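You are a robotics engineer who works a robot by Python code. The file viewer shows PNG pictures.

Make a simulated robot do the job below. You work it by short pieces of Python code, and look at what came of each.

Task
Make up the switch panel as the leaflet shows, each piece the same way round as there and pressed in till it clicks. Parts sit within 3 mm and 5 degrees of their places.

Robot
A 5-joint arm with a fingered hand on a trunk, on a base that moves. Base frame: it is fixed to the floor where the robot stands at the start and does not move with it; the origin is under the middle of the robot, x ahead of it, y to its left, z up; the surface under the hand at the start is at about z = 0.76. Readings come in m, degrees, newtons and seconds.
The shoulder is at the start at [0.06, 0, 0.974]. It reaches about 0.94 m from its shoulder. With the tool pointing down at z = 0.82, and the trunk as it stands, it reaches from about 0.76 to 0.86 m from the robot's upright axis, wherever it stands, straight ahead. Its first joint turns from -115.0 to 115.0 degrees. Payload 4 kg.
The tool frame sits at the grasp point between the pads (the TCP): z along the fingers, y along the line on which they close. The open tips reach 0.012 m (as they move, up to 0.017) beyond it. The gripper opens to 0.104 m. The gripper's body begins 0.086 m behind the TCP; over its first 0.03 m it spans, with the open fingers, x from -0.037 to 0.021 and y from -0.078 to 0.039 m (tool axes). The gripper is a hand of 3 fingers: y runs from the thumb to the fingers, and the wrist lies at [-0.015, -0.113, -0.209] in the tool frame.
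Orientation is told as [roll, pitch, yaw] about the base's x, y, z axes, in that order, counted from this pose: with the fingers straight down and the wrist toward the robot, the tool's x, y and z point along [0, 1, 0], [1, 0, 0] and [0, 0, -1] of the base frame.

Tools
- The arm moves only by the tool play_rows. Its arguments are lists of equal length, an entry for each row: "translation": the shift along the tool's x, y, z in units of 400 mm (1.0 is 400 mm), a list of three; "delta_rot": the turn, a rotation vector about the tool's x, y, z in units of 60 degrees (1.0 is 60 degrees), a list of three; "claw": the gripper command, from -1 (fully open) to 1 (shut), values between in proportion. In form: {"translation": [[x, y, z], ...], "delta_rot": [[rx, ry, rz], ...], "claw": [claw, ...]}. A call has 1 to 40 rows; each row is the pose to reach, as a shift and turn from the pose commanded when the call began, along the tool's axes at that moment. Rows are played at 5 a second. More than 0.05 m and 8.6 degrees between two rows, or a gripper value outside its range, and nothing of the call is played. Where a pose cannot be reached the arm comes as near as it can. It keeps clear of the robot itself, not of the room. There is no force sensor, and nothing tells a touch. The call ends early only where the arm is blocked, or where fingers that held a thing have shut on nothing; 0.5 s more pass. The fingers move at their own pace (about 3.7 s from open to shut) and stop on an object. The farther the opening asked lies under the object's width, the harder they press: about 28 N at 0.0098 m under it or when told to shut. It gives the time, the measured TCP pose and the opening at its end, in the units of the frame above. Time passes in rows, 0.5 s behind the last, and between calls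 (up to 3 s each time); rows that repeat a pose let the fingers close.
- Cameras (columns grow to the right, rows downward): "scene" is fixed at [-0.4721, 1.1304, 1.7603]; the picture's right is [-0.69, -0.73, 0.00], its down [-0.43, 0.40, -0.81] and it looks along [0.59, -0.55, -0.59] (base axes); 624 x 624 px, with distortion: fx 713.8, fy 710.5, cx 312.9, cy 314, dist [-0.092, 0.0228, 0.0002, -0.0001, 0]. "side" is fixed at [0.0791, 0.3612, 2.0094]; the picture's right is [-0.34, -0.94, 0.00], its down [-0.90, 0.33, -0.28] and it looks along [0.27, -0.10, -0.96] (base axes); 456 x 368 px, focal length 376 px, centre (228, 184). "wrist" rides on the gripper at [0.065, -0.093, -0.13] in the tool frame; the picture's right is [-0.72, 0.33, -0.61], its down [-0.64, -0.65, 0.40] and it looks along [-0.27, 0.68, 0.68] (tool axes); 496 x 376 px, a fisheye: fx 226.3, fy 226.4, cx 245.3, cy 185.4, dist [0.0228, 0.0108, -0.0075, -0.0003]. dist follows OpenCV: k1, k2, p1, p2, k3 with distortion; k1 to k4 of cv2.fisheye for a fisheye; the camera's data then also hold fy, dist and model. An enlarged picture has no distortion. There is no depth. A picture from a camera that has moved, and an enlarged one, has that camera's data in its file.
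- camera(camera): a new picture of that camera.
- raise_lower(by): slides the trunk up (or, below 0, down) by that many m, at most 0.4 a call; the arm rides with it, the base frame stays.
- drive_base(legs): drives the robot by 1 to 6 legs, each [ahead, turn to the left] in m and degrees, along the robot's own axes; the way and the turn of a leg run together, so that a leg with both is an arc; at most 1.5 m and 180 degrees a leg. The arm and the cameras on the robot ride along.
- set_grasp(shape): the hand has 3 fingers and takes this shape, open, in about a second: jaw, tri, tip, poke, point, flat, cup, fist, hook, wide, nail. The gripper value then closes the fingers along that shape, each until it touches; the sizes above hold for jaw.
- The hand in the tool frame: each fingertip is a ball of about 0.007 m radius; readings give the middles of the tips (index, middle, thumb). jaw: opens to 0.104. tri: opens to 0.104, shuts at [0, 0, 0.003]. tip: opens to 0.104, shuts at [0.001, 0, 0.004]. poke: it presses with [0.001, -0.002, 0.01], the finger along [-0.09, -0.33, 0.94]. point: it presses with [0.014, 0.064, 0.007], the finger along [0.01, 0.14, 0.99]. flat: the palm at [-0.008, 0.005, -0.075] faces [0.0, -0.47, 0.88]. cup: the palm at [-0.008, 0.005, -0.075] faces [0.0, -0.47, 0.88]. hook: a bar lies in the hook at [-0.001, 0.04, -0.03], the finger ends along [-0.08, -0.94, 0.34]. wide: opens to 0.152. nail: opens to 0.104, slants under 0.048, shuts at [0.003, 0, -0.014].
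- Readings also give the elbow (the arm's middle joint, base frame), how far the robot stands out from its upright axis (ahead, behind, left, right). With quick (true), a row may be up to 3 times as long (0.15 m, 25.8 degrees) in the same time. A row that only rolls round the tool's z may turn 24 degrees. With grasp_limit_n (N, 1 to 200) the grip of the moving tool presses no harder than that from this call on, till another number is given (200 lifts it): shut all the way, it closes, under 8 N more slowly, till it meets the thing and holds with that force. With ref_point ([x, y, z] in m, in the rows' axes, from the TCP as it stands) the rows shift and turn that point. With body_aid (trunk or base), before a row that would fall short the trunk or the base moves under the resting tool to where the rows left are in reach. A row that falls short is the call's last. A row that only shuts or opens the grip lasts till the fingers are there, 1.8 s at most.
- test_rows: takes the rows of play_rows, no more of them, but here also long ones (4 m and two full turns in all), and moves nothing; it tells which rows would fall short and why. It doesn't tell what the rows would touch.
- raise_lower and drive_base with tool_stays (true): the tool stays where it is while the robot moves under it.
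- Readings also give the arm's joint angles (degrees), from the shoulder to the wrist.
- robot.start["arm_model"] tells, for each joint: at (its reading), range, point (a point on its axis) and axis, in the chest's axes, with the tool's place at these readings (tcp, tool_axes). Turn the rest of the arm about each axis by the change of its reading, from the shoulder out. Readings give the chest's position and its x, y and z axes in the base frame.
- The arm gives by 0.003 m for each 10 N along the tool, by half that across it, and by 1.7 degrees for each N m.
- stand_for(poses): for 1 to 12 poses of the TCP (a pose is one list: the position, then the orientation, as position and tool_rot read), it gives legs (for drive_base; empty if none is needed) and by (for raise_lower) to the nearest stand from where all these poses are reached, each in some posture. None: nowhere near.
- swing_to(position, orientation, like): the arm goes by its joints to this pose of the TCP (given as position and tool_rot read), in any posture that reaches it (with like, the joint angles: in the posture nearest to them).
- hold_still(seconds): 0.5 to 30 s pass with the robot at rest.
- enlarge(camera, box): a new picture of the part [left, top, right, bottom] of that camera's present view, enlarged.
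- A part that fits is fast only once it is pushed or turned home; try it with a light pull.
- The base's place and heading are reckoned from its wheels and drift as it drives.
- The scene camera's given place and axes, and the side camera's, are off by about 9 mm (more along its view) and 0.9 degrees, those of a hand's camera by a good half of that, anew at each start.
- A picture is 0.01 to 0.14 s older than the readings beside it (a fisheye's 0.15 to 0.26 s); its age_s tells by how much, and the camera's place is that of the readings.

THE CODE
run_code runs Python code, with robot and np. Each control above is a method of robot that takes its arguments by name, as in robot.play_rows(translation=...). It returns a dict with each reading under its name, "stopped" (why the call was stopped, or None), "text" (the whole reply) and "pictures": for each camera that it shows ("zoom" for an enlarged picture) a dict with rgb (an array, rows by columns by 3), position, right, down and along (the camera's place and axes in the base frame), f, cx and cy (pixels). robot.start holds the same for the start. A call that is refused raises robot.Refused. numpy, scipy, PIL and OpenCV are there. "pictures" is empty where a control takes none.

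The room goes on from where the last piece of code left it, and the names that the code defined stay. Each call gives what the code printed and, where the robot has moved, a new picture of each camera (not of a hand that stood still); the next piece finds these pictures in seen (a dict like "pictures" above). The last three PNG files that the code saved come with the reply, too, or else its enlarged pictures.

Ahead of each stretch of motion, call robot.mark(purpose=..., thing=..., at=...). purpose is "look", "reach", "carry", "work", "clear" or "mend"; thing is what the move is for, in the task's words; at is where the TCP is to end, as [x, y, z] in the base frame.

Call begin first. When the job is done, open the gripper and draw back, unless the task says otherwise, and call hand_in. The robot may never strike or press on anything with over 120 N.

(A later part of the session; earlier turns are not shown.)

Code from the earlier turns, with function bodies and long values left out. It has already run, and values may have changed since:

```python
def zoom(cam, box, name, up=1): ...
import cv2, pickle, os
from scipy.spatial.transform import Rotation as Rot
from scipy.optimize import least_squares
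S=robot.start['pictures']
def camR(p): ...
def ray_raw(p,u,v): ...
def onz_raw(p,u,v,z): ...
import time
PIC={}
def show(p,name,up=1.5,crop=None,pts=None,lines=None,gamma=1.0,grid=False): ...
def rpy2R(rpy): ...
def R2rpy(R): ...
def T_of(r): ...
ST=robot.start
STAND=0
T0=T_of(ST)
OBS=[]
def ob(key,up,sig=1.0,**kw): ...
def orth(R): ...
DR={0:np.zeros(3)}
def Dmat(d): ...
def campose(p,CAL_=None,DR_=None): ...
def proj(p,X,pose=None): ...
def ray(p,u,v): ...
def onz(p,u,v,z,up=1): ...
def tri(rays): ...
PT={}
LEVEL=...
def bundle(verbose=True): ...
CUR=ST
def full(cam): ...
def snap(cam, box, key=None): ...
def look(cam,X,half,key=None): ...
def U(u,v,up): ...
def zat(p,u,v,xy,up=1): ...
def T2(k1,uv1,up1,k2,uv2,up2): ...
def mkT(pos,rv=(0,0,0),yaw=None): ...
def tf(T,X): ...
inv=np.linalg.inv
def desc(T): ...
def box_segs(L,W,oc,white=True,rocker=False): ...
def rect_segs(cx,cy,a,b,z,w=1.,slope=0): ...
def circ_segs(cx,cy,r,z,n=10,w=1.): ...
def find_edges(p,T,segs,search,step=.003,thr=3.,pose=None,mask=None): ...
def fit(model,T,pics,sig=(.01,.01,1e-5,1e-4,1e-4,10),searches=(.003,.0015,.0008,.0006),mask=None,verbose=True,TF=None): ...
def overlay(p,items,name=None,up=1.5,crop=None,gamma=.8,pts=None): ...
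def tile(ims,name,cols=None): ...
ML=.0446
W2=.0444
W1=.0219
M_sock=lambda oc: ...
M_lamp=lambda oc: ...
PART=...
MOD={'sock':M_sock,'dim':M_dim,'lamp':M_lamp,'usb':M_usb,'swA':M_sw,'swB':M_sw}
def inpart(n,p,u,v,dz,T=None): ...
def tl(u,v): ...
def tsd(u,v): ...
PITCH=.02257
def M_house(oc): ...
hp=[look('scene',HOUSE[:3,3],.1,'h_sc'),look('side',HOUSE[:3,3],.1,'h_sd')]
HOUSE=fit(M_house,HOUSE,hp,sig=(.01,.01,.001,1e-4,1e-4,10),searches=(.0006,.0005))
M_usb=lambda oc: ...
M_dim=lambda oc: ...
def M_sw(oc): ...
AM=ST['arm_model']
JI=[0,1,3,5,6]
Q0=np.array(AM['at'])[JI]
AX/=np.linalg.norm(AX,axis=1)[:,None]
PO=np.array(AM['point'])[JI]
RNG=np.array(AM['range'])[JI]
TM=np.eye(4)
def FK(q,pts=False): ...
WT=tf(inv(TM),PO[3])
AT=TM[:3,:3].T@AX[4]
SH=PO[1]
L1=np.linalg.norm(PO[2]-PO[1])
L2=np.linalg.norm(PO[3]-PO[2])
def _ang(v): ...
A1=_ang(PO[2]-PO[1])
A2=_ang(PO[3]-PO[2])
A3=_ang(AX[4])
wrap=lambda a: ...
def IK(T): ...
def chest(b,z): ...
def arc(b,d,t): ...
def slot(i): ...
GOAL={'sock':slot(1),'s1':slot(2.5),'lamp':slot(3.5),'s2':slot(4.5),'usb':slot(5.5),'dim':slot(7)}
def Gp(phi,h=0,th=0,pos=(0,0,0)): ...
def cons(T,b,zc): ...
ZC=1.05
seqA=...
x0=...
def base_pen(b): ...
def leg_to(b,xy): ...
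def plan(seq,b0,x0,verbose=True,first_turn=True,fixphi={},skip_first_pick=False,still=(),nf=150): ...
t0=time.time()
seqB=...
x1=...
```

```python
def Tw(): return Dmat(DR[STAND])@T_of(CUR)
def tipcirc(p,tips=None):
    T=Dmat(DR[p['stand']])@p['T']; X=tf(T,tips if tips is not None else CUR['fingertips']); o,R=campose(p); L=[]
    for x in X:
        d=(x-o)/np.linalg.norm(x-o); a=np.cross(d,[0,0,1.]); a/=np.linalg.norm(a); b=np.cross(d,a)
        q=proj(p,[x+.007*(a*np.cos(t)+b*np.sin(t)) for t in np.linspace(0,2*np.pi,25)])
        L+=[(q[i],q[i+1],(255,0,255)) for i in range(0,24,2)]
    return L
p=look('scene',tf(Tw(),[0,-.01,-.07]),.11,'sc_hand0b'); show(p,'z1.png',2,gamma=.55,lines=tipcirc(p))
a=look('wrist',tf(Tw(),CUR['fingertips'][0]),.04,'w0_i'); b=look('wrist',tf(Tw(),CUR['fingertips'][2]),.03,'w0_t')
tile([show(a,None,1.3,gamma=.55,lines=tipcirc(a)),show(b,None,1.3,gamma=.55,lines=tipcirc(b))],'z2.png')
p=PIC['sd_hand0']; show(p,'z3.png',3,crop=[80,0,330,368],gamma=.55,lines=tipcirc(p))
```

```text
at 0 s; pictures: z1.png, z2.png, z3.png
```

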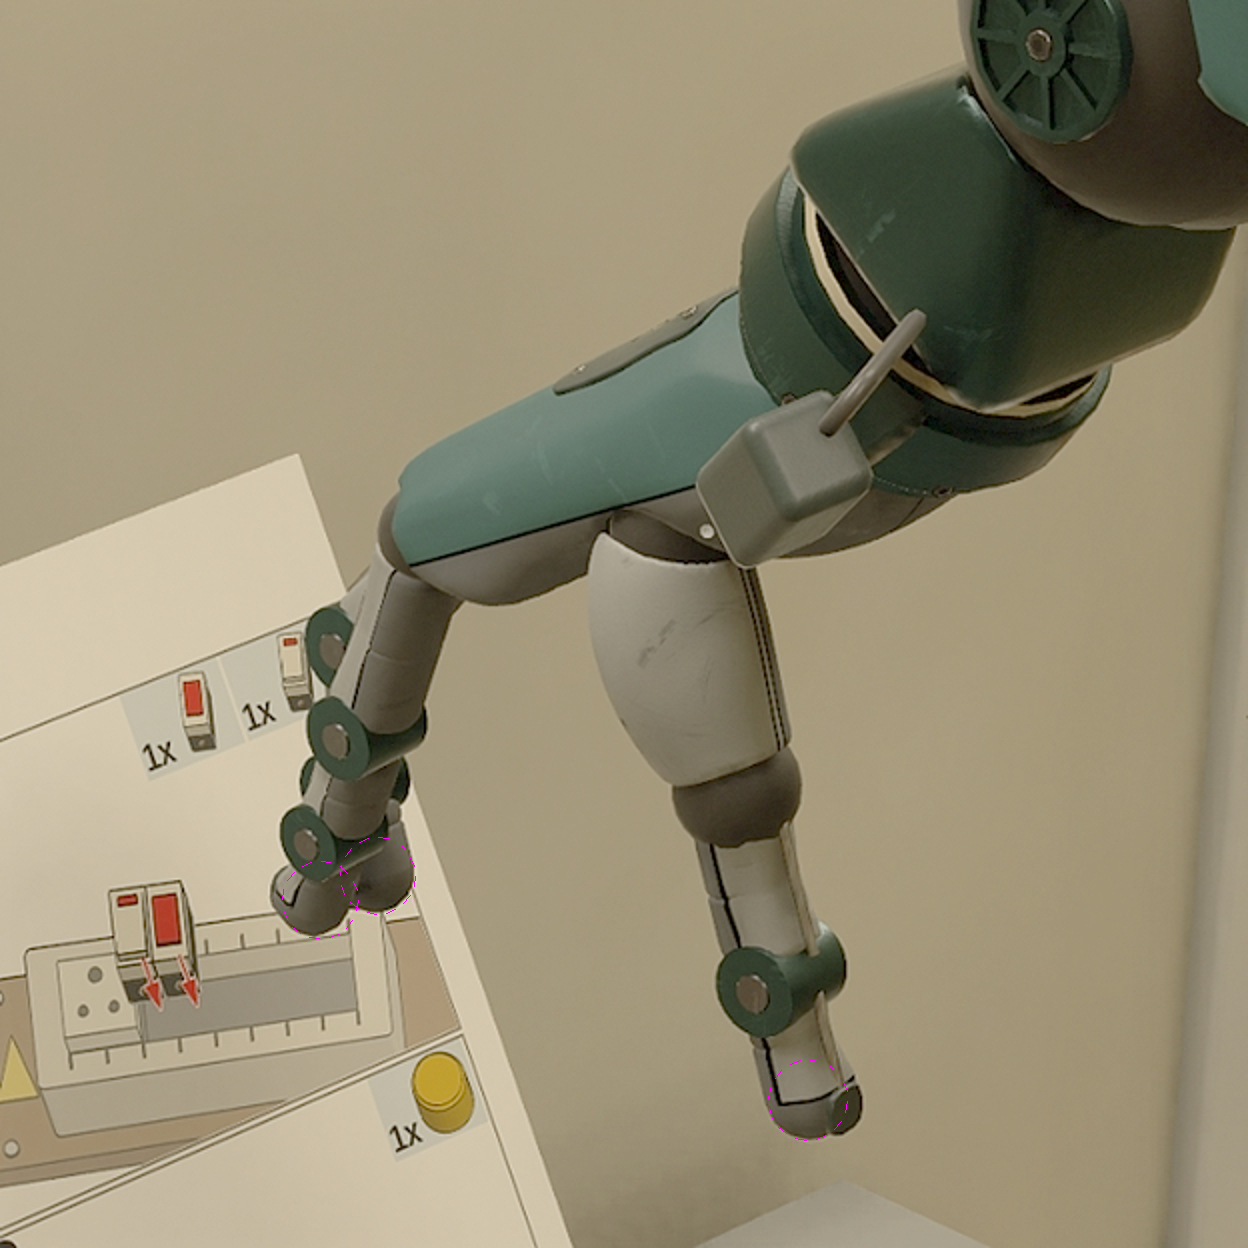

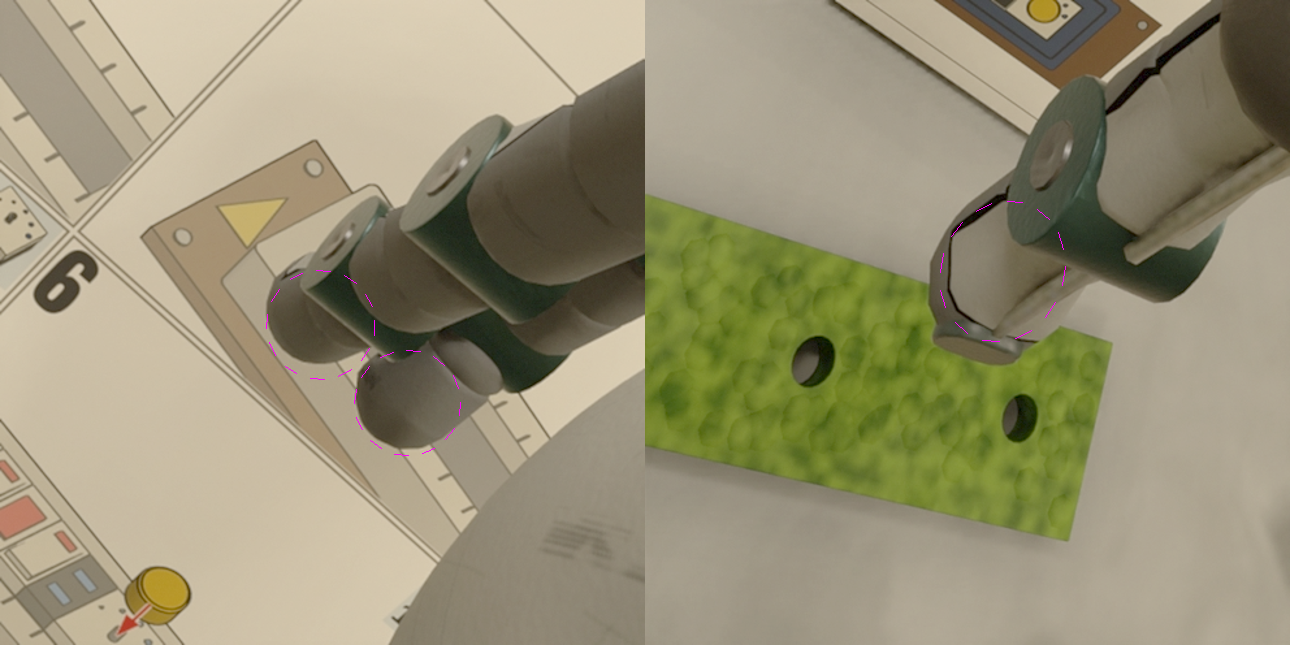

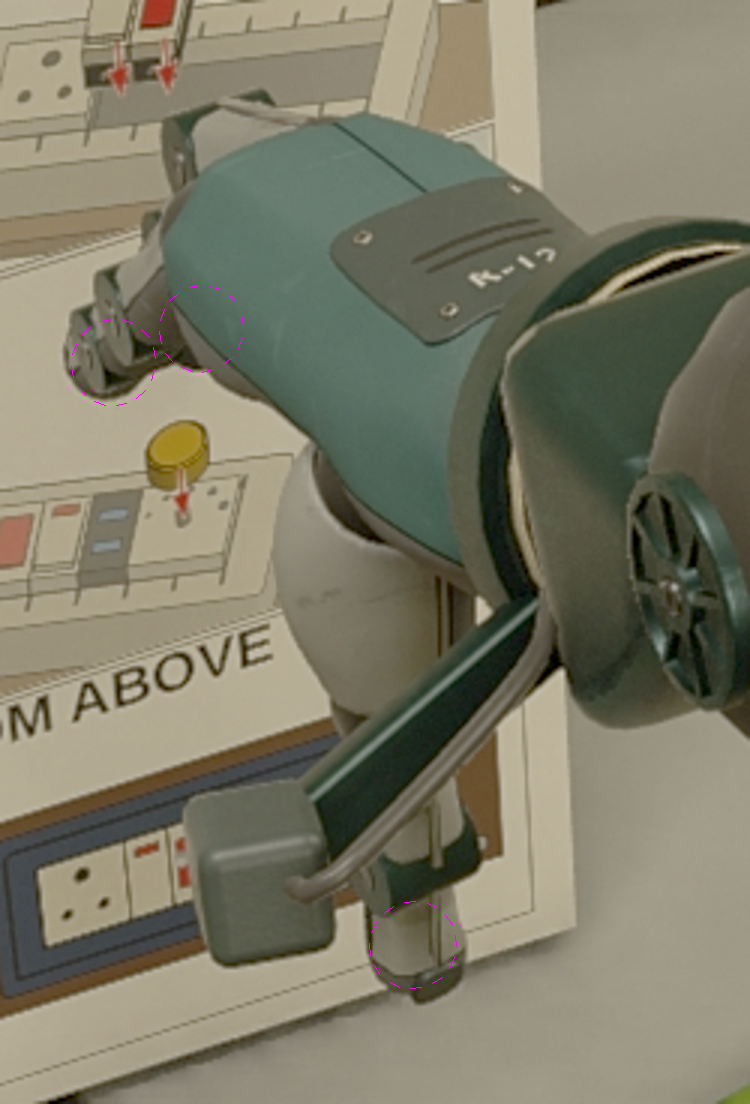

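```python
OBS[:]=[o for o in OBS if not o[1].startswith('T_')]
TPRI={'T_thumb0':(np.array([.0001,-.0598,.0023]),.0005),'T_index0':(np.array([.0059,.0588,.0031]),.0005),'T_middle0':(np.array([-.0109,.059,.0041]),.0005)}
ob('sc_hand0b',2,sig=1.5,T_index0=(312,898),T_middle0=(377,874),T_thumb0=(811,1098))
ob('sc_hand0b',2,T_p1=(581,369),T_p2=(688,312),T_led=(707,531))
ob('sd_hand0',2,T_p1=(401,158),T_p2=(459,206),T_p3=(504,125)); ob('sd_hand0',2,sig=2,T_thumb0=(436,631))
ob('w0_i',1.3,sig=2,T_index0=(320,309),T_middle0=(409,397)); ob('w0_t',1.3,sig=5,T_thumb0=(353,278))
bundle(); print({k:PT[k] for k in PT if k.startswith('T_') or k in('tFL','oBL','oBR','soE')})
def refit_static(names):
    global HOUSE
    HOUSE=fit(M_house,HOUSE,[PIC['h_sc'],PIC['h_sd']],sig=(.01,.01,.01,1e-4,1e-4,10),searches=(.0006,.0005),verbose=False)
    GOAL.update({'sock':slot(1),'s1':slot(2.5),'lamp':slot(3.5),'s2':slot(4.5),'usb':slot(5.5),'dim':slot(7),'cover':HOUSE@mkT([0,0,.010]),'knob':slot(7)@mkT([0,0,.016])})
# ---- motion helpers
def chestT(r=None):
    r=r or CUR; T=np.eye(4); T[:3,:3]=orth(np.array(r['chest axes']).T); T[:3,3]=r['chest position']; return T
def Cw(): return Dmat(DR[STAND])@chestT()
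def qnow(): return np.array(CUR['joint angles'])[JI]
def to5(Tc):
    q,T,e,d=IK(Tc); return np.r_[T[:3,3],q[1]+q[2]+q[3],q[4]]
def from5(v):
    al=np.arctan2(v[1]-SH[1],v[0]-SH[0]); Rb=FK([0,0,90,v[3]-90,v[4]])[:3,:3]; w=Rb@WT
    al+=np.arcsin(w[1]/np.hypot(v[1]-SH[1],v[0]-SH[0]))
    T=np.eye(4); T[:3,:3]=mkT([0,0,0],[0,0,al])[:3,:3]@Rb; T[:3,3]=v[:3]; return T
def seg(a,b,n=None):
    a,b=np.array(a,float),np.array(b,float); n=n or int(np.linalg.norm(b-a)/.008)+2; return np.linspace(a,b,n)
def quad(a,b,c,d): return np.vstack([seg(p,q) for p,q in zip(seg(a,d),seg(b,c,len(seg(a,d))))])
def ring(c,r): return np.array(c)+r*np.c_[np.cos(np.arange(16)*np.pi/8),np.sin(np.arange(16)*np.pi/8),np.zeros(16)]
lb=onz(PIC['sc_s'],555,180,.762,1.5); print('leaflet bottom',lb)
OBST={'leaflet':quad([lb[0],.3245,.762],[lb[0],-.0966,.762],[.757,-.0966,1.025],[.757,.3245,1.025]),
 'flowers':np.vstack([np.vstack([ring([x,y,z+.015],.03),ring([x,y,z+.012],.012),seg([x,y,.82],[x,y,z]),ring([x,y,z-.05],.04)]) for x,y,z in [(.4785,.2571,.916),(.4125,.2347,.986),(.3484,.2072,.948)]]),
 'sample':quad([.498,.297,.828],[.306,.226,.828],[.329,.165,.828],[.521,.238,.828]),
 'planter':quad([.515,.413,.818],[.515,.348,.818],[.305,.348,.818],[.305,.413,.818]),
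 'stems':np.vstack([seg([.768,y,.78],[.768,y,.965]) for y in(.5,.6,.702)]),
 'leaves':np.vstack([ring([*onz(PIC['sd_all'],*uv,.79,2.7)[:2],.81],.037) for uv in[(217,519),(299,491),(383,464)]]),
 'heads':np.vstack([ring([*onz(PIC['sc_all'],*uv,.79,2)[:2],.803],.03) for uv in[(786,561),(828,537),(867,513),(903,493)]]),
 'wall':quad([.82,-.6,.9],[.82,1,.9],[.82,1,1.3],[.82,-.6,1.3])[::7]}
from scipy.spatial import cKDTree
KD={k:cKDTree(v) for k,v in OBST.items()}
def body(Tc,C,w=.06):
    q,T,e,d=IK(Tc); _,P=FK(q,True); B=[]
    def add(a,b,r,nm): B.append((tf(C,seg(a,b)),r,nm))
    add(P[1],P[2],.065,'upper'); add(P[2],P[3],.055,'fore')
    t=lambda *x:tf(T,x); h=w/2+.007
    add(P[3],t(-.015,-.071,-.153),.042,'wrist'); add(t(-.005,-.071,-.153),t(-.003,.015,-.098),.028,'palm'); add(t(.065,-.097,-.137),t(.065,-.098,-.138),.022,'cam')
    for x in(.009,-.016):
        add(t(x,.03,-.085),t(x,max(h+.012,.045),-.04),.012,'finger'); add(t(x,max(h+.012,.045),-.04),t(x*.5,h,.006),.009,'finger')
    add(t(.005,-.03,-.1),t(.005,-max(h+.005,.03),-.04),.016,'thumb'); add(t(.005,-max(h+.005,.03),-.04),t(0,-h,.006),.009,'thumb')
    return B,q,d
def clearance(Tcs,Cs,w=.06,thr=.06):
    best={}; Q=[]
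    for Tc,C in zip(Tcs,Cs):
        B,q,d=body(Tc,C,w); Q.append(np.r_[q,d])
        for X,r,nm in B:
            for k,t in KD.items():
                c=t.query(X)[0].min()-r
                if c<best.get(k,(thr,))[0]: best[k]=(round(float(c),3),nm)
    Q=np.array(Q); bad=(Q[:,:5]<RNG[:,0]+.5).any() or (Q[:,:5]>RNG[:,1]-.5).any() or Q[:,5].max()>L1+L2-.004
    print('  clear',best,'q',Q.min(0).round(2),Q.max(0).round(2),'LIMIT!' if bad else '')
    return best,bad
def mkpath(V,vmax=.04,wmax=7.,rnd=.05,acc=.012,vend=.004):
    "V: 5-vectors in the chest frame; rounded corners, eased speed"
    V=[np.array(v,float) for v in V]; D=[V[0]]
    for i in range(1,len(V)-1):
        la,lb=np.linalg.norm((V[i]-V[i-1])[:3])+1e-9,np.linalg.norm((V[i+1]-V[i])[:3])+1e-9
        a=V[i]+(V[i-1]-V[i])*min(.45,rnd/la); b=V[i]+(V[i+1]-V[i])*min(.45,rnd/lb)
        D+=list(np.linspace(D[-1],a,25)[1:])+[(1-t)**2*a+2*t*(1-t)*V[i]+t*t*b for t in np.linspace(0,1,15)[1:]]
    D+=list(np.linspace(D[-1],V[-1],25)[1:]); D=np.array(D); Ts=[from5(v) for v in D]
    ds=[max(np.linalg.norm(b[:3,3]-a[:3,3]),np.degrees(Rot.from_matrix(a[:3,:3].T@b[:3,:3]).magnitude())/wmax*vmax,1e-9) for a,b in zip(Ts,Ts[1:])]
    s=np.r_[0,np.cumsum(ds)]; n=1
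    while True:
        k=np.arange(n); v=np.minimum(vmax,np.minimum(acc*(k+.7),vend+acc*.8*(n-1-k)))
        if v.sum()>=s[-1]: break
        n+=1
    ss=np.cumsum(v)*s[-1]/v.sum()
    return [from5(np.array([np.interp(x,s,D[:,j]) for j in range(5)])) for x in ss]
CMD=inv(chestT())@T_of(CUR); CMD=IK(CMD)[1]; CLAW=-1.
LOG=[]
def rows_of(Ts,claw):
    rel=[inv(CMD)@T for T in Ts]
    return dict(translation=[(r[:3,3]/.4).tolist() for r in rel],delta_rot=[(np.degrees(Rot.from_matrix(r[:3,:3]).as_rotvec())/60).tolist() for r in rel],claw=[float(c) for c in (claw if np.ndim(claw) else [claw]*len(Ts))])
def report(r):
    global CUR
    CUR=r; LOG.append({k:v for k,v in r.items() if k!='pictures'})
    E=inv(CMD)@inv(chestT())@T_of(r)
    print('t',r['time_s'],'stopped',r['stopped'],'world',Tw()[:3,3],R2rpy(Tw()[:3,:3]).round(1),'w',r['gripper_width'],'q',qnow(),'meas-cmd mm(world)',(Tw()[:3,:3]@E[:3,3]*1e3).round(1),'deg',np.degrees(Rot.from_matrix(E[:3,:3]).as_rotvec()).round(1))
def play(Ts,claw=None,**kw):
    global CMD,CLAW
    claw=CLAW if claw is None else claw
    claw=list(claw) if np.ndim(claw) else [claw]*len(Ts)
    for i in range(0,len(Ts),40):
        r=robot.play_rows(**rows_of(Ts[i:i+40],claw[i:i+40]),**kw); CMD=Ts[i:i+40][-1]; CLAW=claw[i:i+40][-1]; report(r)
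        if r['stopped']: print(r['text']); raise RuntimeError('stopped')
    return r
def W5(T): return to5(inv(Cw())@T)
def up(T,dz):
    T=T.copy(); T[2,3]+=dz; return T
def basew():
    C=Cw(); return np.array([C[0,3],C[1,3],np.degrees(np.arctan2(C[1,0],C[0,0]))])
def drive(legs):
    global STAND
    r=robot.drive_base(legs=[[float(a),float(b)] for a,b in legs]); STAND+=1; DR[STAND]=DR[STAND-1].copy(); report(r); print('base',basew(),r['robot x, y, heading'])
    if r['stopped']: print(r['text']); raise RuntimeError('stopped')
    return r
def drive_clear(legs,Tc=None,dz=0,w=.06):
    b=basew(); Cs=[]
    for d,t in legs:
        Cs+=[chest(arc(b,d*s,t*s),chestT()[2,3]+dz) for s in np.linspace(0,1,40)]; b=arc(b,d,t)
    print('  ends',b); return clearance([CMD if Tc is None else Tc]*len(Cs),Cs,w)
# feasibility test of my kinematics (nothing moves)
Ts=mkpath([to5(CMD),[.45,-.2,.1,140,30],[.4,-.2,.0,215,-160]]); print(len(Ts))
print(robot.test_rows(**rows_of(Ts[:40],-1))['text'])
for legs in ([[0,90],[.36,4]],[[0,92],[.45,0]]): drive_clear(legs,dz=.08,w=.104)
```

```text
scene [-1.4443 -0.7576  0.7212] [-0.5805  0.0606 -0.001 ]
side [-0.3069 -4.2751  0.3448] [-0.0366  0.1031 -0.3335]
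wrist [1.8771 1.9787 6.2443] [-0.1349  0.1249 -0.2651]
rms 0.3631832796672877
   sd_s so3 [-1.5 -0.4]
   w0_t T_thumb0 [ 1.  -2.2]
{'T_index0': array([0.0061, 0.0589, 0.0031]), 'T_thumb0': array([ 0.0001, -0.06  ,  0.0024]), 'oBL': array([0.4464, 0.797 , 0.8089]), 'oBR': array([0.445 , 0.6162, 0.809 ]), 'soE': array([0.4311, 0.4649, 0.7908]), 'tFL': array([0.2335, 0.9664, 0.7585]), 'T_middle0': array([-0.011,  0.059,  0.004]), 'T_p1': array([ 0.0037, -0.0006, -0.1159]), 'T_p2': array([ 0.0035, -0.025 , -0.1332])}
leaflet bottom [0.6069 0.3254 0.762 ]
39
every row is in reach
fingertips at the last pose, as now bent (base frame): [[0.353, -0.165, 0.969], [0.363, -0.153, 0.965], [0.443, -0.24, 0.976]]
  ends [-0.0129  0.3602 94.    ]
  clear {} q [ -0.84   1.27 108.51  33.32   0.68   0.47] [ -0.84   1.27 108.51  33.32   0.68   0.47] 
  ends [-0.016   0.4502 92.    ]
  clear {} q [ -0.84   1.27 108.51  33.32   0.68   0.47] [ -0.84   1.27 108.51  33.32   0.68   0.47]
at 0 s; pictures: scene, wrist, side
```

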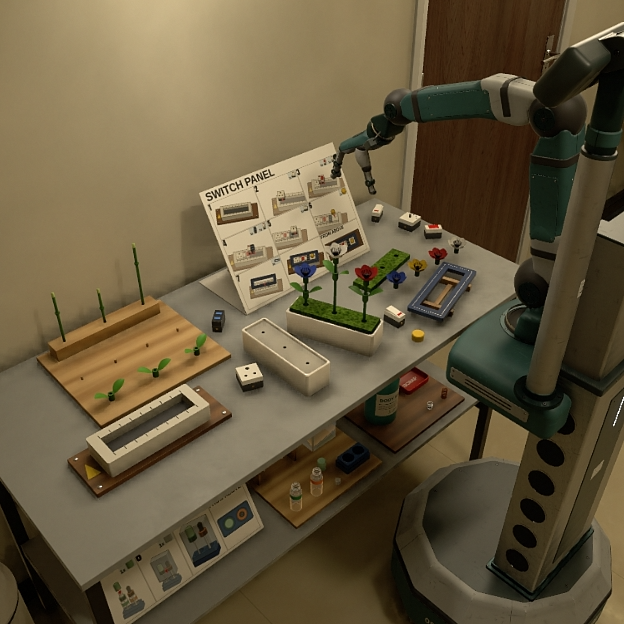

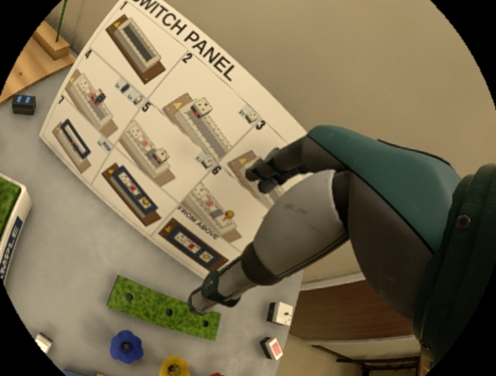

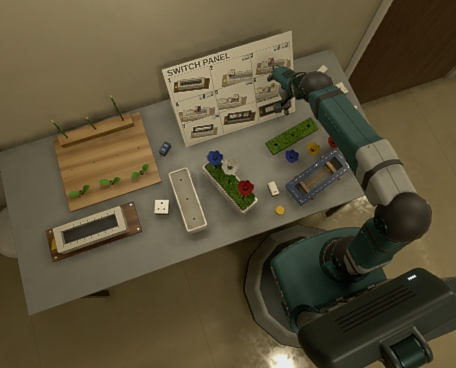

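```python
def refit_parts(names):
    refit_static(None); z=np.mean([PT[k][2] for k in LEVEL[-1] if k in PT])
    for n in names:
        pics=[PIC[k] for k in('t_sc_'+n,'t_sd_'+n) if k in PIC]; T=PART[n].copy(); T[2,3]=z
        PART[n]=fit(MOD[n],T,pics,searches=(.0015,.0008,.0006),verbose=False); print(n,desc(PART[n]))
refit_parts(list(MOD)); print(desc(HOUSE))
def solve_leg(T,turn,d0,b=None,zc=None):
    b=basew() if b is None else b; zc=zc or chestT()[2,3]
    d=least_squares(lambda d:cons(T,arc(b,d[0],turn),zc)[0],[d0]).x[0]; e=arc(b,d,turn)
    print('  leg',round(d,3),turn,'->',e,'e,dist,q1',np.round(cons(T,e,zc),3),'pen',np.max([base_pen(arc(b,d*s,turn*s)) for s in np.linspace(0,1,15)],0)); return [d,turn]
leg=solve_leg(PART['sock']@Gp(12),0,.45,b=np.array([0,0,95.]),zc=1.054)
b1=arc([0,0,95.],*leg); solve_leg(GOAL['sock']@Gp(12),-3,.1,b=b1,zc=1.054)
robot.mark(purpose='reach',thing='socket module',at=[float(v) for v in PART['sock'][:3,3]])
report(robot.raise_lower(by=.08))
r=drive([[0,95],leg]); print(r['text'])
```

```text
sock pos [0.42   0.469  0.7908] rpy [ -0.    -0.   -21.07]
dim pos [ 0.6201 -0.2737  0.7908] rpy [  0.    -0.   -81.74]
lamp pos [ 0.5398 -0.2782  0.7908] rpy [-0.    0.   52.39]
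usb pos [0.6185 0.3974 0.7908] rpy [ -0.    -0.   -48.44]
swA pos [0.3526 0.0949 0.7908] rpy [   0.     -0.   -178.72]
swB pos [ 0.7143 -0.2431  0.7908] rpy [ -0.    0.  117.6]
pos [0.4231 0.7069 0.8091] rpy [ 0.   -0.   -0.26]
  leg 0.431 0 -> [-0.0375  0.4289 95.    ] e,dist,q1 [ -0.      0.343 100.65 ] pen [0 0 0 0]
  leg 0.131 -3 -> [-0.0455  0.5601 92.    ] e,dist,q1 [ 0.     0.372 76.838] pen [0 0 0 0]
t 1.5 stopped None world [0.5644 0.0237 1.0998] [0.4 0.1 0.3] w 0.1034 q [ -0.9   1.2 108.6  33.2   0.8] meas-cmd mm(world) [-0.6  0.8 -0.4] deg [-0.  0.  0.]
t 8.2 stopped None world [-0.09    0.9847  1.0994] [ 0.3 -0.  94.2] w 0.1036 q [ -0.9   1.1 108.7  33.3   0.7] meas-cmd mm(world) [-1.5 -0.2  0. ] deg [-0.1 -0.1 -0.2]
base [-0.0289  0.4234 93.7497] [-0.0305, 0.4268, 93.8]
time_s: 8.2
position: [-0.09, 0.9847, 1.0994]
tool_rot: [0.3, 0.0, 94.2]
gripper_width: 0.1036
shape: jaw
fingertips: [[0.0058, 0.0576, 0.0032], [-0.0108, 0.0591, 0.0042], [0.0002, -0.059, 0.0032]]
joint angles: [-0.9, 1.1, 0.0, 108.7, 0.0, 33.3, 0.7]
elbow: [-0.0372, 0.5313, 1.3903]
trunk travel left (down, up): [-0.568, 0.422]
robot x, y, heading: [-0.0305, 0.4268, 93.8]
stands out: [0.639, 0.286, 0.326, 0.326]
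chest position: [-0.0289, 0.4234, 1.0545]
chest axes: [[-0.0654, 0.9979, 0.0008], [-0.9979, -0.0654, -0.0001], [-0.0001, -0.0008, 1.0]]
at 8 s; pictures: scene, wrist, side
```

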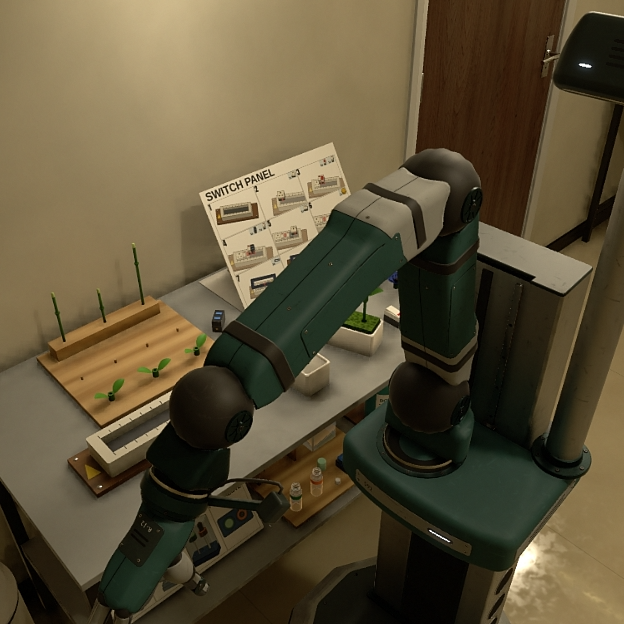

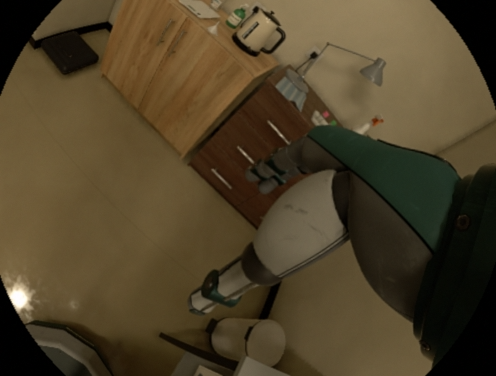

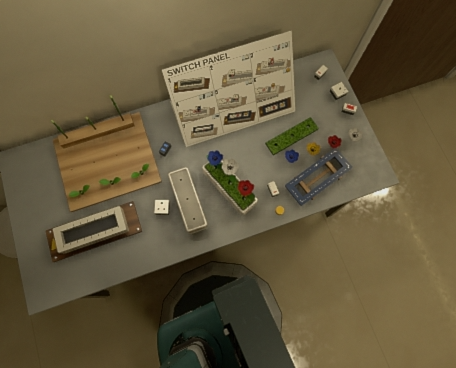

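```python
w=seen['wrist']; T=T_of(CUR); print('cam in tool',T[:3,:3].T@(w['position']-T[:3,3]),'\n',T[:3,:3].T@camR(w))
print('FK',desc(chestT()@FK(qnow())),'|',desc(T))
ims=[]
for n in ['swB','dim','lamp']:
    p=look('side',PART[n][:3,3]-[0,0,.01],.05,'t_sd_'+n); print(n); fit(MOD[n],PART[n],[p],searches=(.0015,.0008,.0006))
    ims.append(overlay(p,[(MOD[n],PART[n])],up=1.5,crop=[78,34,378,334]))
tile(ims,'z1.png')
def M_cover(oc):
    s=rect_segs(0,0,.023,.0908,0,1.)
    for k in (1,-1):
        for a in(.0358,.0368): s.append((np.array([k*a,-.1,.0001]),np.array([k*a,.1,.0001]),.5))
        for a in(.1052,.1062): s.append((np.array([-.032,k*a,.0001]),np.array([.032,k*a,.0001]),.5))
        z=-.010 if k*oc[0]>.045 else 0; s.append((np.array([k*.045,-.11,z]),np.array([k*.045,.11,z]),1.))
        z=-.010 if k*oc[1]>.1155 else 0; s.append((np.array([-.04,k*.1155,z]),np.array([.04,k*.1155,z]),1.))
    return s
MOD['cover']=M_cover
p=look('side',PART['cover'][:3,3],.11,'t_sd_cover'); PIC['t_sc_cover']=PIC['sc_c']
PART['cover']=fit(M_cover,PART['cover'],[p,PIC['sc_c']],sig=(.01,.01,.002,1e-4,1e-4,10),searches=(.001,.0006,.0005)); print(desc(PART['cover']))
overlay(p,[(M_cover,PART['cover'])],'z2.png',2)
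p=look('scene',tf(Tw(),[0,-.02,-.1]),.09,'sc_hand1'); show(p,'z3.png',1.5,gamma=.6,pts=proj(p,tf(Tw(),[PT['T_p1'],PT['T_p2']])),lines=tipcirc(p))
print(onz(PIC['side0'],455,367,0),onz(PIC['side0'],455,150,0),onz(PIC['side0'],310,367,0),onz(PIC['side0'],0,367,0),onz(PIC['scene0'],585,240,0))
pw=full('wrist'); print('cabinet',onz(pw,190,166,0),onz(pw,258,228,0),'bin',onz(pw,213,340,0))
```

```text
cam in tool [ 0.0639 -0.0933 -0.1307] 
 [[-0.7206 -0.639  -0.2692]
 [ 0.324  -0.6533  0.6843]
 [-0.6131  0.4059  0.6778]]
FK pos [-0.089   0.9838  1.0994] rpy [-179.95   -0.42 -175.91] | pos [-0.09    0.9847  1.0994] rpy [-180.    -0.3 -175.8]
swB
  fit [(66, 66)] move [0.38 0.31 0.  ] [ 0. -0. -0.] sd [0.09 0.06 0.01] [0.   0.   0.24]
dim
  fit [(128, 126)] move [-0.25 -0.21  0.  ] [ 0.   -0.    0.06] sd [0.05 0.05 0.01] [0.   0.   0.16]
lamp
  fit [(77, 65)] move [-0.19  0.05  0.  ] [-0.   -0.   -0.12] sd [0.08 0.06 0.01] [0.   0.   0.27]
  fit [(696, 683), (695, 635)] move [ 0.12 -0.   -0.02] [ 0.   -0.   -0.06] sd [0.04 0.1  0.09] [0.   0.   0.02]
pos [ 0.3412 -0.0693  0.7848] rpy [ 0.   -0.   16.54]
[-0.6177 -0.5742  0.    ] [ 0.3852 -1.1429  0.    ] [-0.376  0.093  0.   ] [0.1386 1.514  0.    ] [ 0.7763 -1.8768  0.    ]
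cabinet [-0.166   1.9075  0.    ] [0.5176 1.9242 0.    ] bin [0.5812 1.0568 0.    ]
at 8 s; pictures: z1.png, z2.png, z3.png
```

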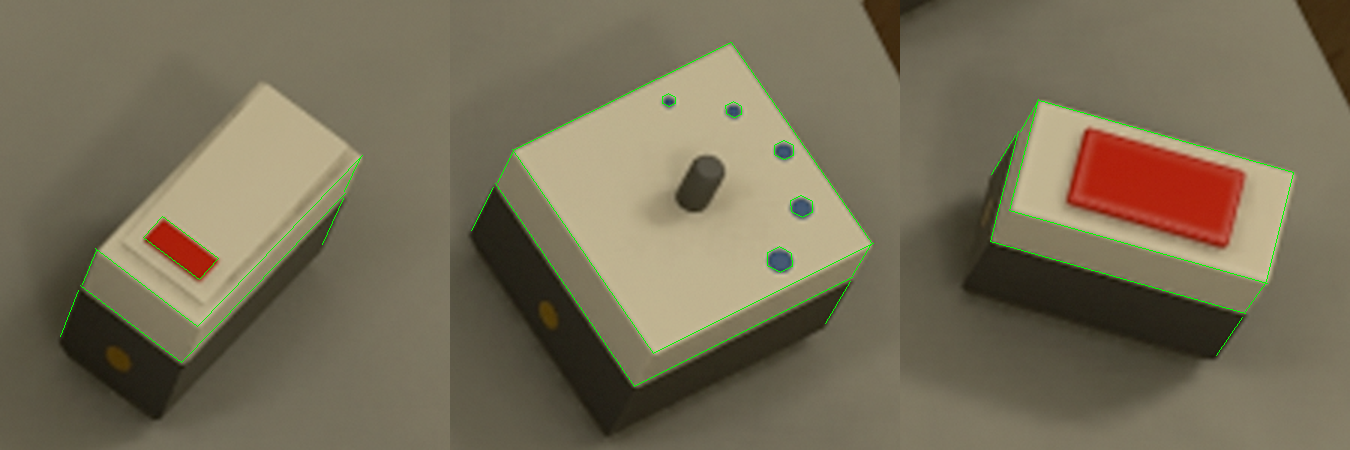

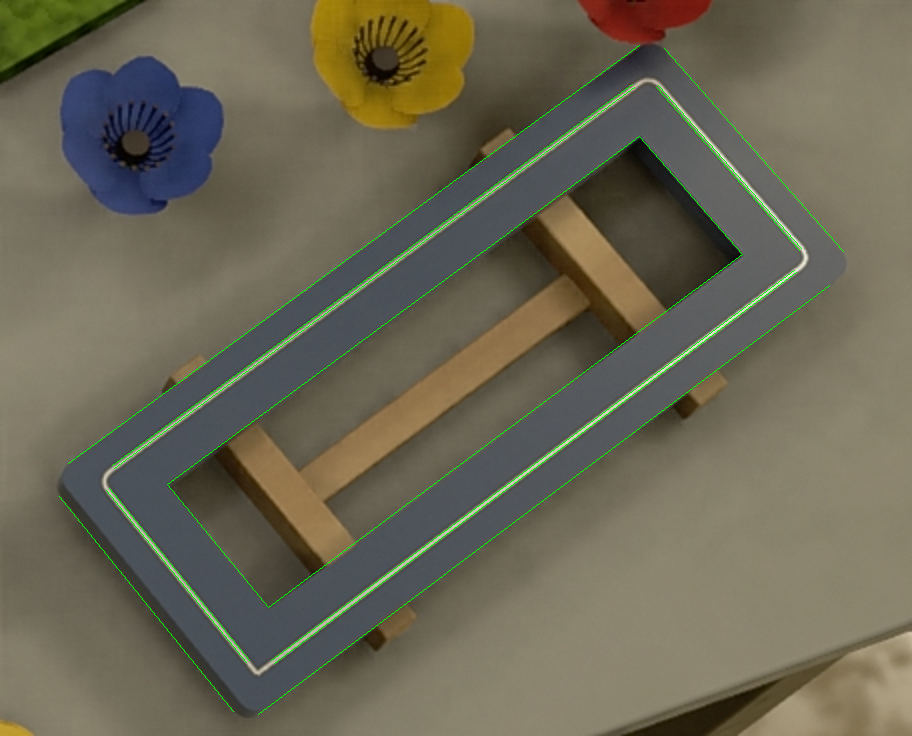

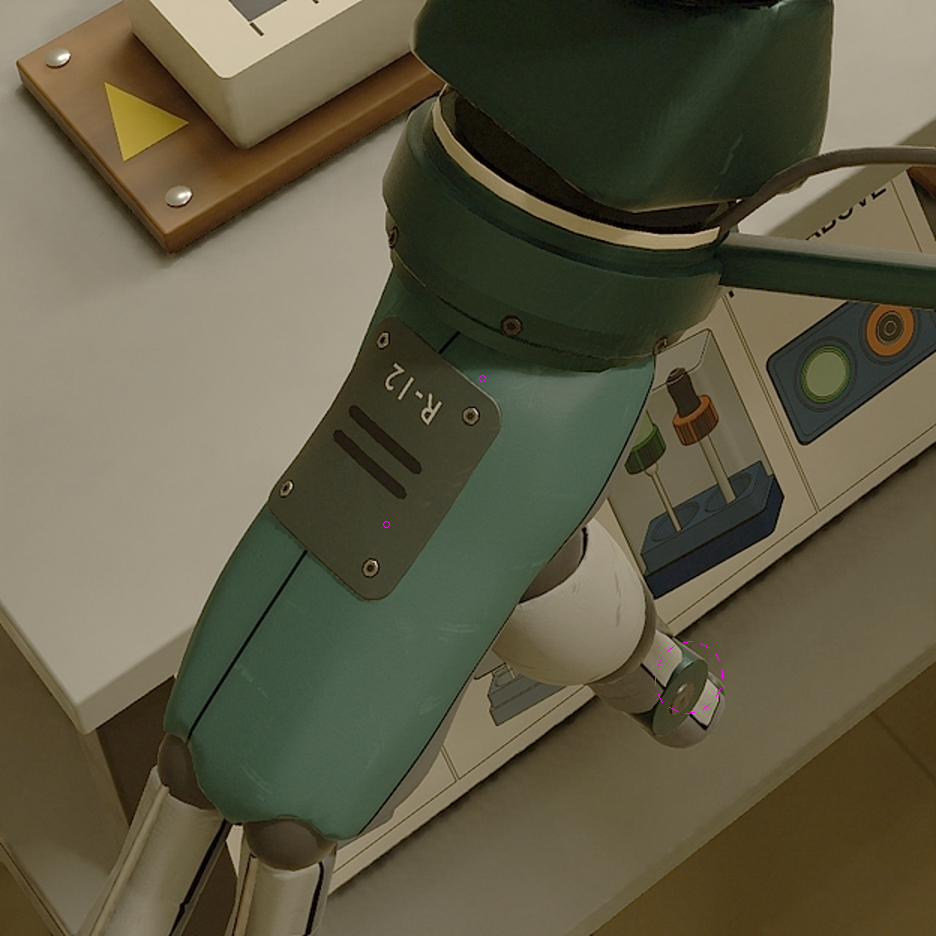

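```python
ob('sc_hand1',1.5,T_p1=(370,568),T_p2=(471,415),T_p3=(383,341),T_p4=(286,488),T_r1=(511,326),T_r0=(393,237),T_r2=(661,345))
CIT=[]
def camT(w):
    T=np.eye(4); T[:3,:3]=orth(camR(w)); T[:3,3]=w['position']; return T
CIT+=[inv(T0)@camT(S['wrist']),inv(T_of(CUR))@camT(pw)]
def cl(w): return float(np.clip(1-2*w/.104,-1,1))
def ramp(n,c1,start=.3,end=.9):
    return [CLAW+(c1-CLAW)*float(np.clip(((i+1)/n-start)/(end-start),0,1)) for i in range(n)]
def pos(T): return [float(v) for v in (inv(Dmat(DR[STAND]))@T)[:3,3]]
G=Gp(12,pos=(0,0,.005)); TG=PART['sock']@G
Ts=mkpath([to5(CMD),np.r_[W5(up(TG,.2))[:3]+[.22,.04,0],143,15],W5(up(TG,.16)),W5(up(TG,.06))],rnd=.15); print(len(Ts))
_,bad=clearance(Ts,[Cw()]*len(Ts),.07); assert not bad
robot.mark(purpose='reach',thing='socket module',at=pos(TG))
report(robot.set_grasp(shape='tip')); print(CUR['fingertips'])
r=play(Ts,ramp(len(Ts),cl(.062),.1,.7)); print(CUR['fingertips'])
```

```text
25
  clear {'planter': (0.037, 'finger')} q [ -0.08 -15.42 109.67 -13.93   0.89   0.33] [ 98.89  18.85 136.46  32.96  19.84   0.46] 
t 9.1 stopped None world [-0.0903  0.9853  1.0994] [ 0.3 -0.  94.2] w 0.1035 q [ -0.9   1.1 108.7  33.2   0.7] meas-cmd mm(world) [-3.1 -1.2  0.1] deg [-0.1 -0.1 -0.2]
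[[0.0011, 0.0575, 0.0033], [-0.0085, -0.0029, -0.0422], [0.0002, -0.059, 0.0032]]
t 14.5 stopped None world [0.4197 0.4717 0.8554] [ 12.2   0.2 -20.8] w 0.0632 q [ 98.8  18.9 136.4 -13.8  19.9] meas-cmd mm(world) [-1.9  1.3 -0.6] deg [ 0.1 -0.  -0. ]
[[-0.0009, 0.0381, 0.0035], [-0.0098, -0.004, -0.0475], [0.0002, -0.0397, 0.0026]]
at 14 s; pictures: scene, wrist, side
```

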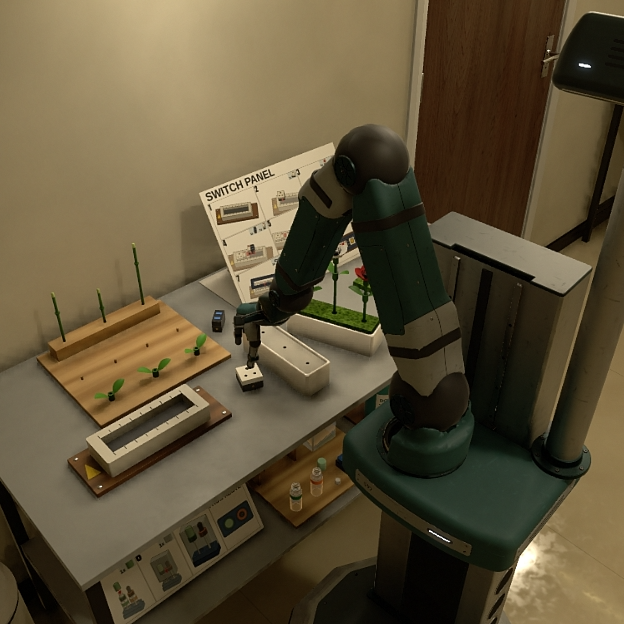

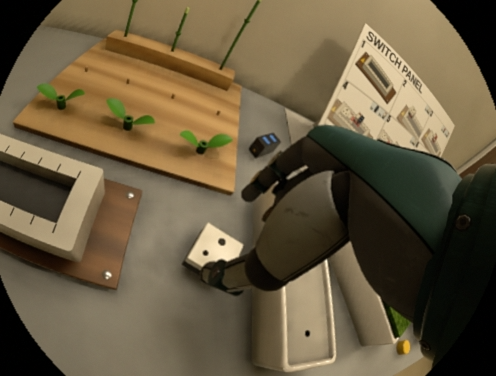

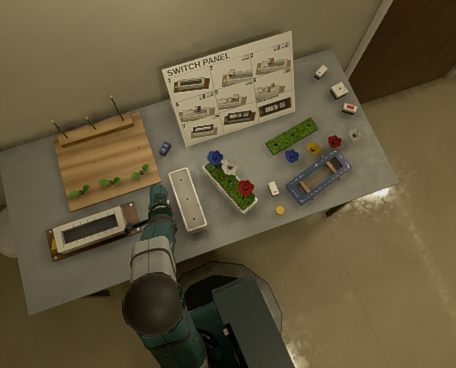

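```python
pw=full('wrist'); PIC['w1']=pw; CIT.append(inv(T_of(CUR))@camT(pw)); print([desc(c) for c in CIT])
print([ (l['chest position'],l['robot x, y, heading']) for l in LOG])
a=snap('wrist',[60,150,260,300],'w1_a'); b=snap('wrist',[220,110,300,200],'w1_b'); c=snap('wrist',[280,290,420,376],'w1_c')
show(a,'z1.png',2,gamma=.8)
tile([show(b,None,1.3,gamma=.7),show(c,None,1.3,gamma=.8)],'z2.png')
p=look('scene',tf(Tw(),[0,-.02,-.07]),.1,'sc_hand2'); q=look('side',tf(Tw(),[0,-.02,-.1]),.07,'sd_hand2')
tile([show(p,None,1.3,gamma=.6,pts=proj(p,tf(Tw(),[PT['T_p1'],PT['T_p2']])),lines=tipcirc(p)),show(q,None,1.8,gamma=.6,pts=proj(q,tf(Tw(),[PT['T_p1'],PT['T_p2']])))],'z3.png')
```

```text
['pos [ 0.0644 -0.0935 -0.1311] rpy [ 30.95  37.9  155.76]', 'pos [ 0.0639 -0.0933 -0.1307] rpy [ 30.91  37.81 155.79]', 'pos [ 0.0643 -0.0925 -0.1298] rpy [ 30.72  37.76 155.63]']
[([0.0008, 0.0001, 1.0558], [0.0013, 0.0048, 0.1]), ([-0.0289, 0.4234, 1.0545], [-0.0305, 0.4268, 93.8]), ([-0.0275, 0.425, 1.0549], [-0.0305, 0.4266, 93.8]), ([-0.0272, 0.4249, 1.0549], [-0.0305, 0.4266, 93.8])]
at 14 s; pictures: z1.png, z2.png, z3.png
```

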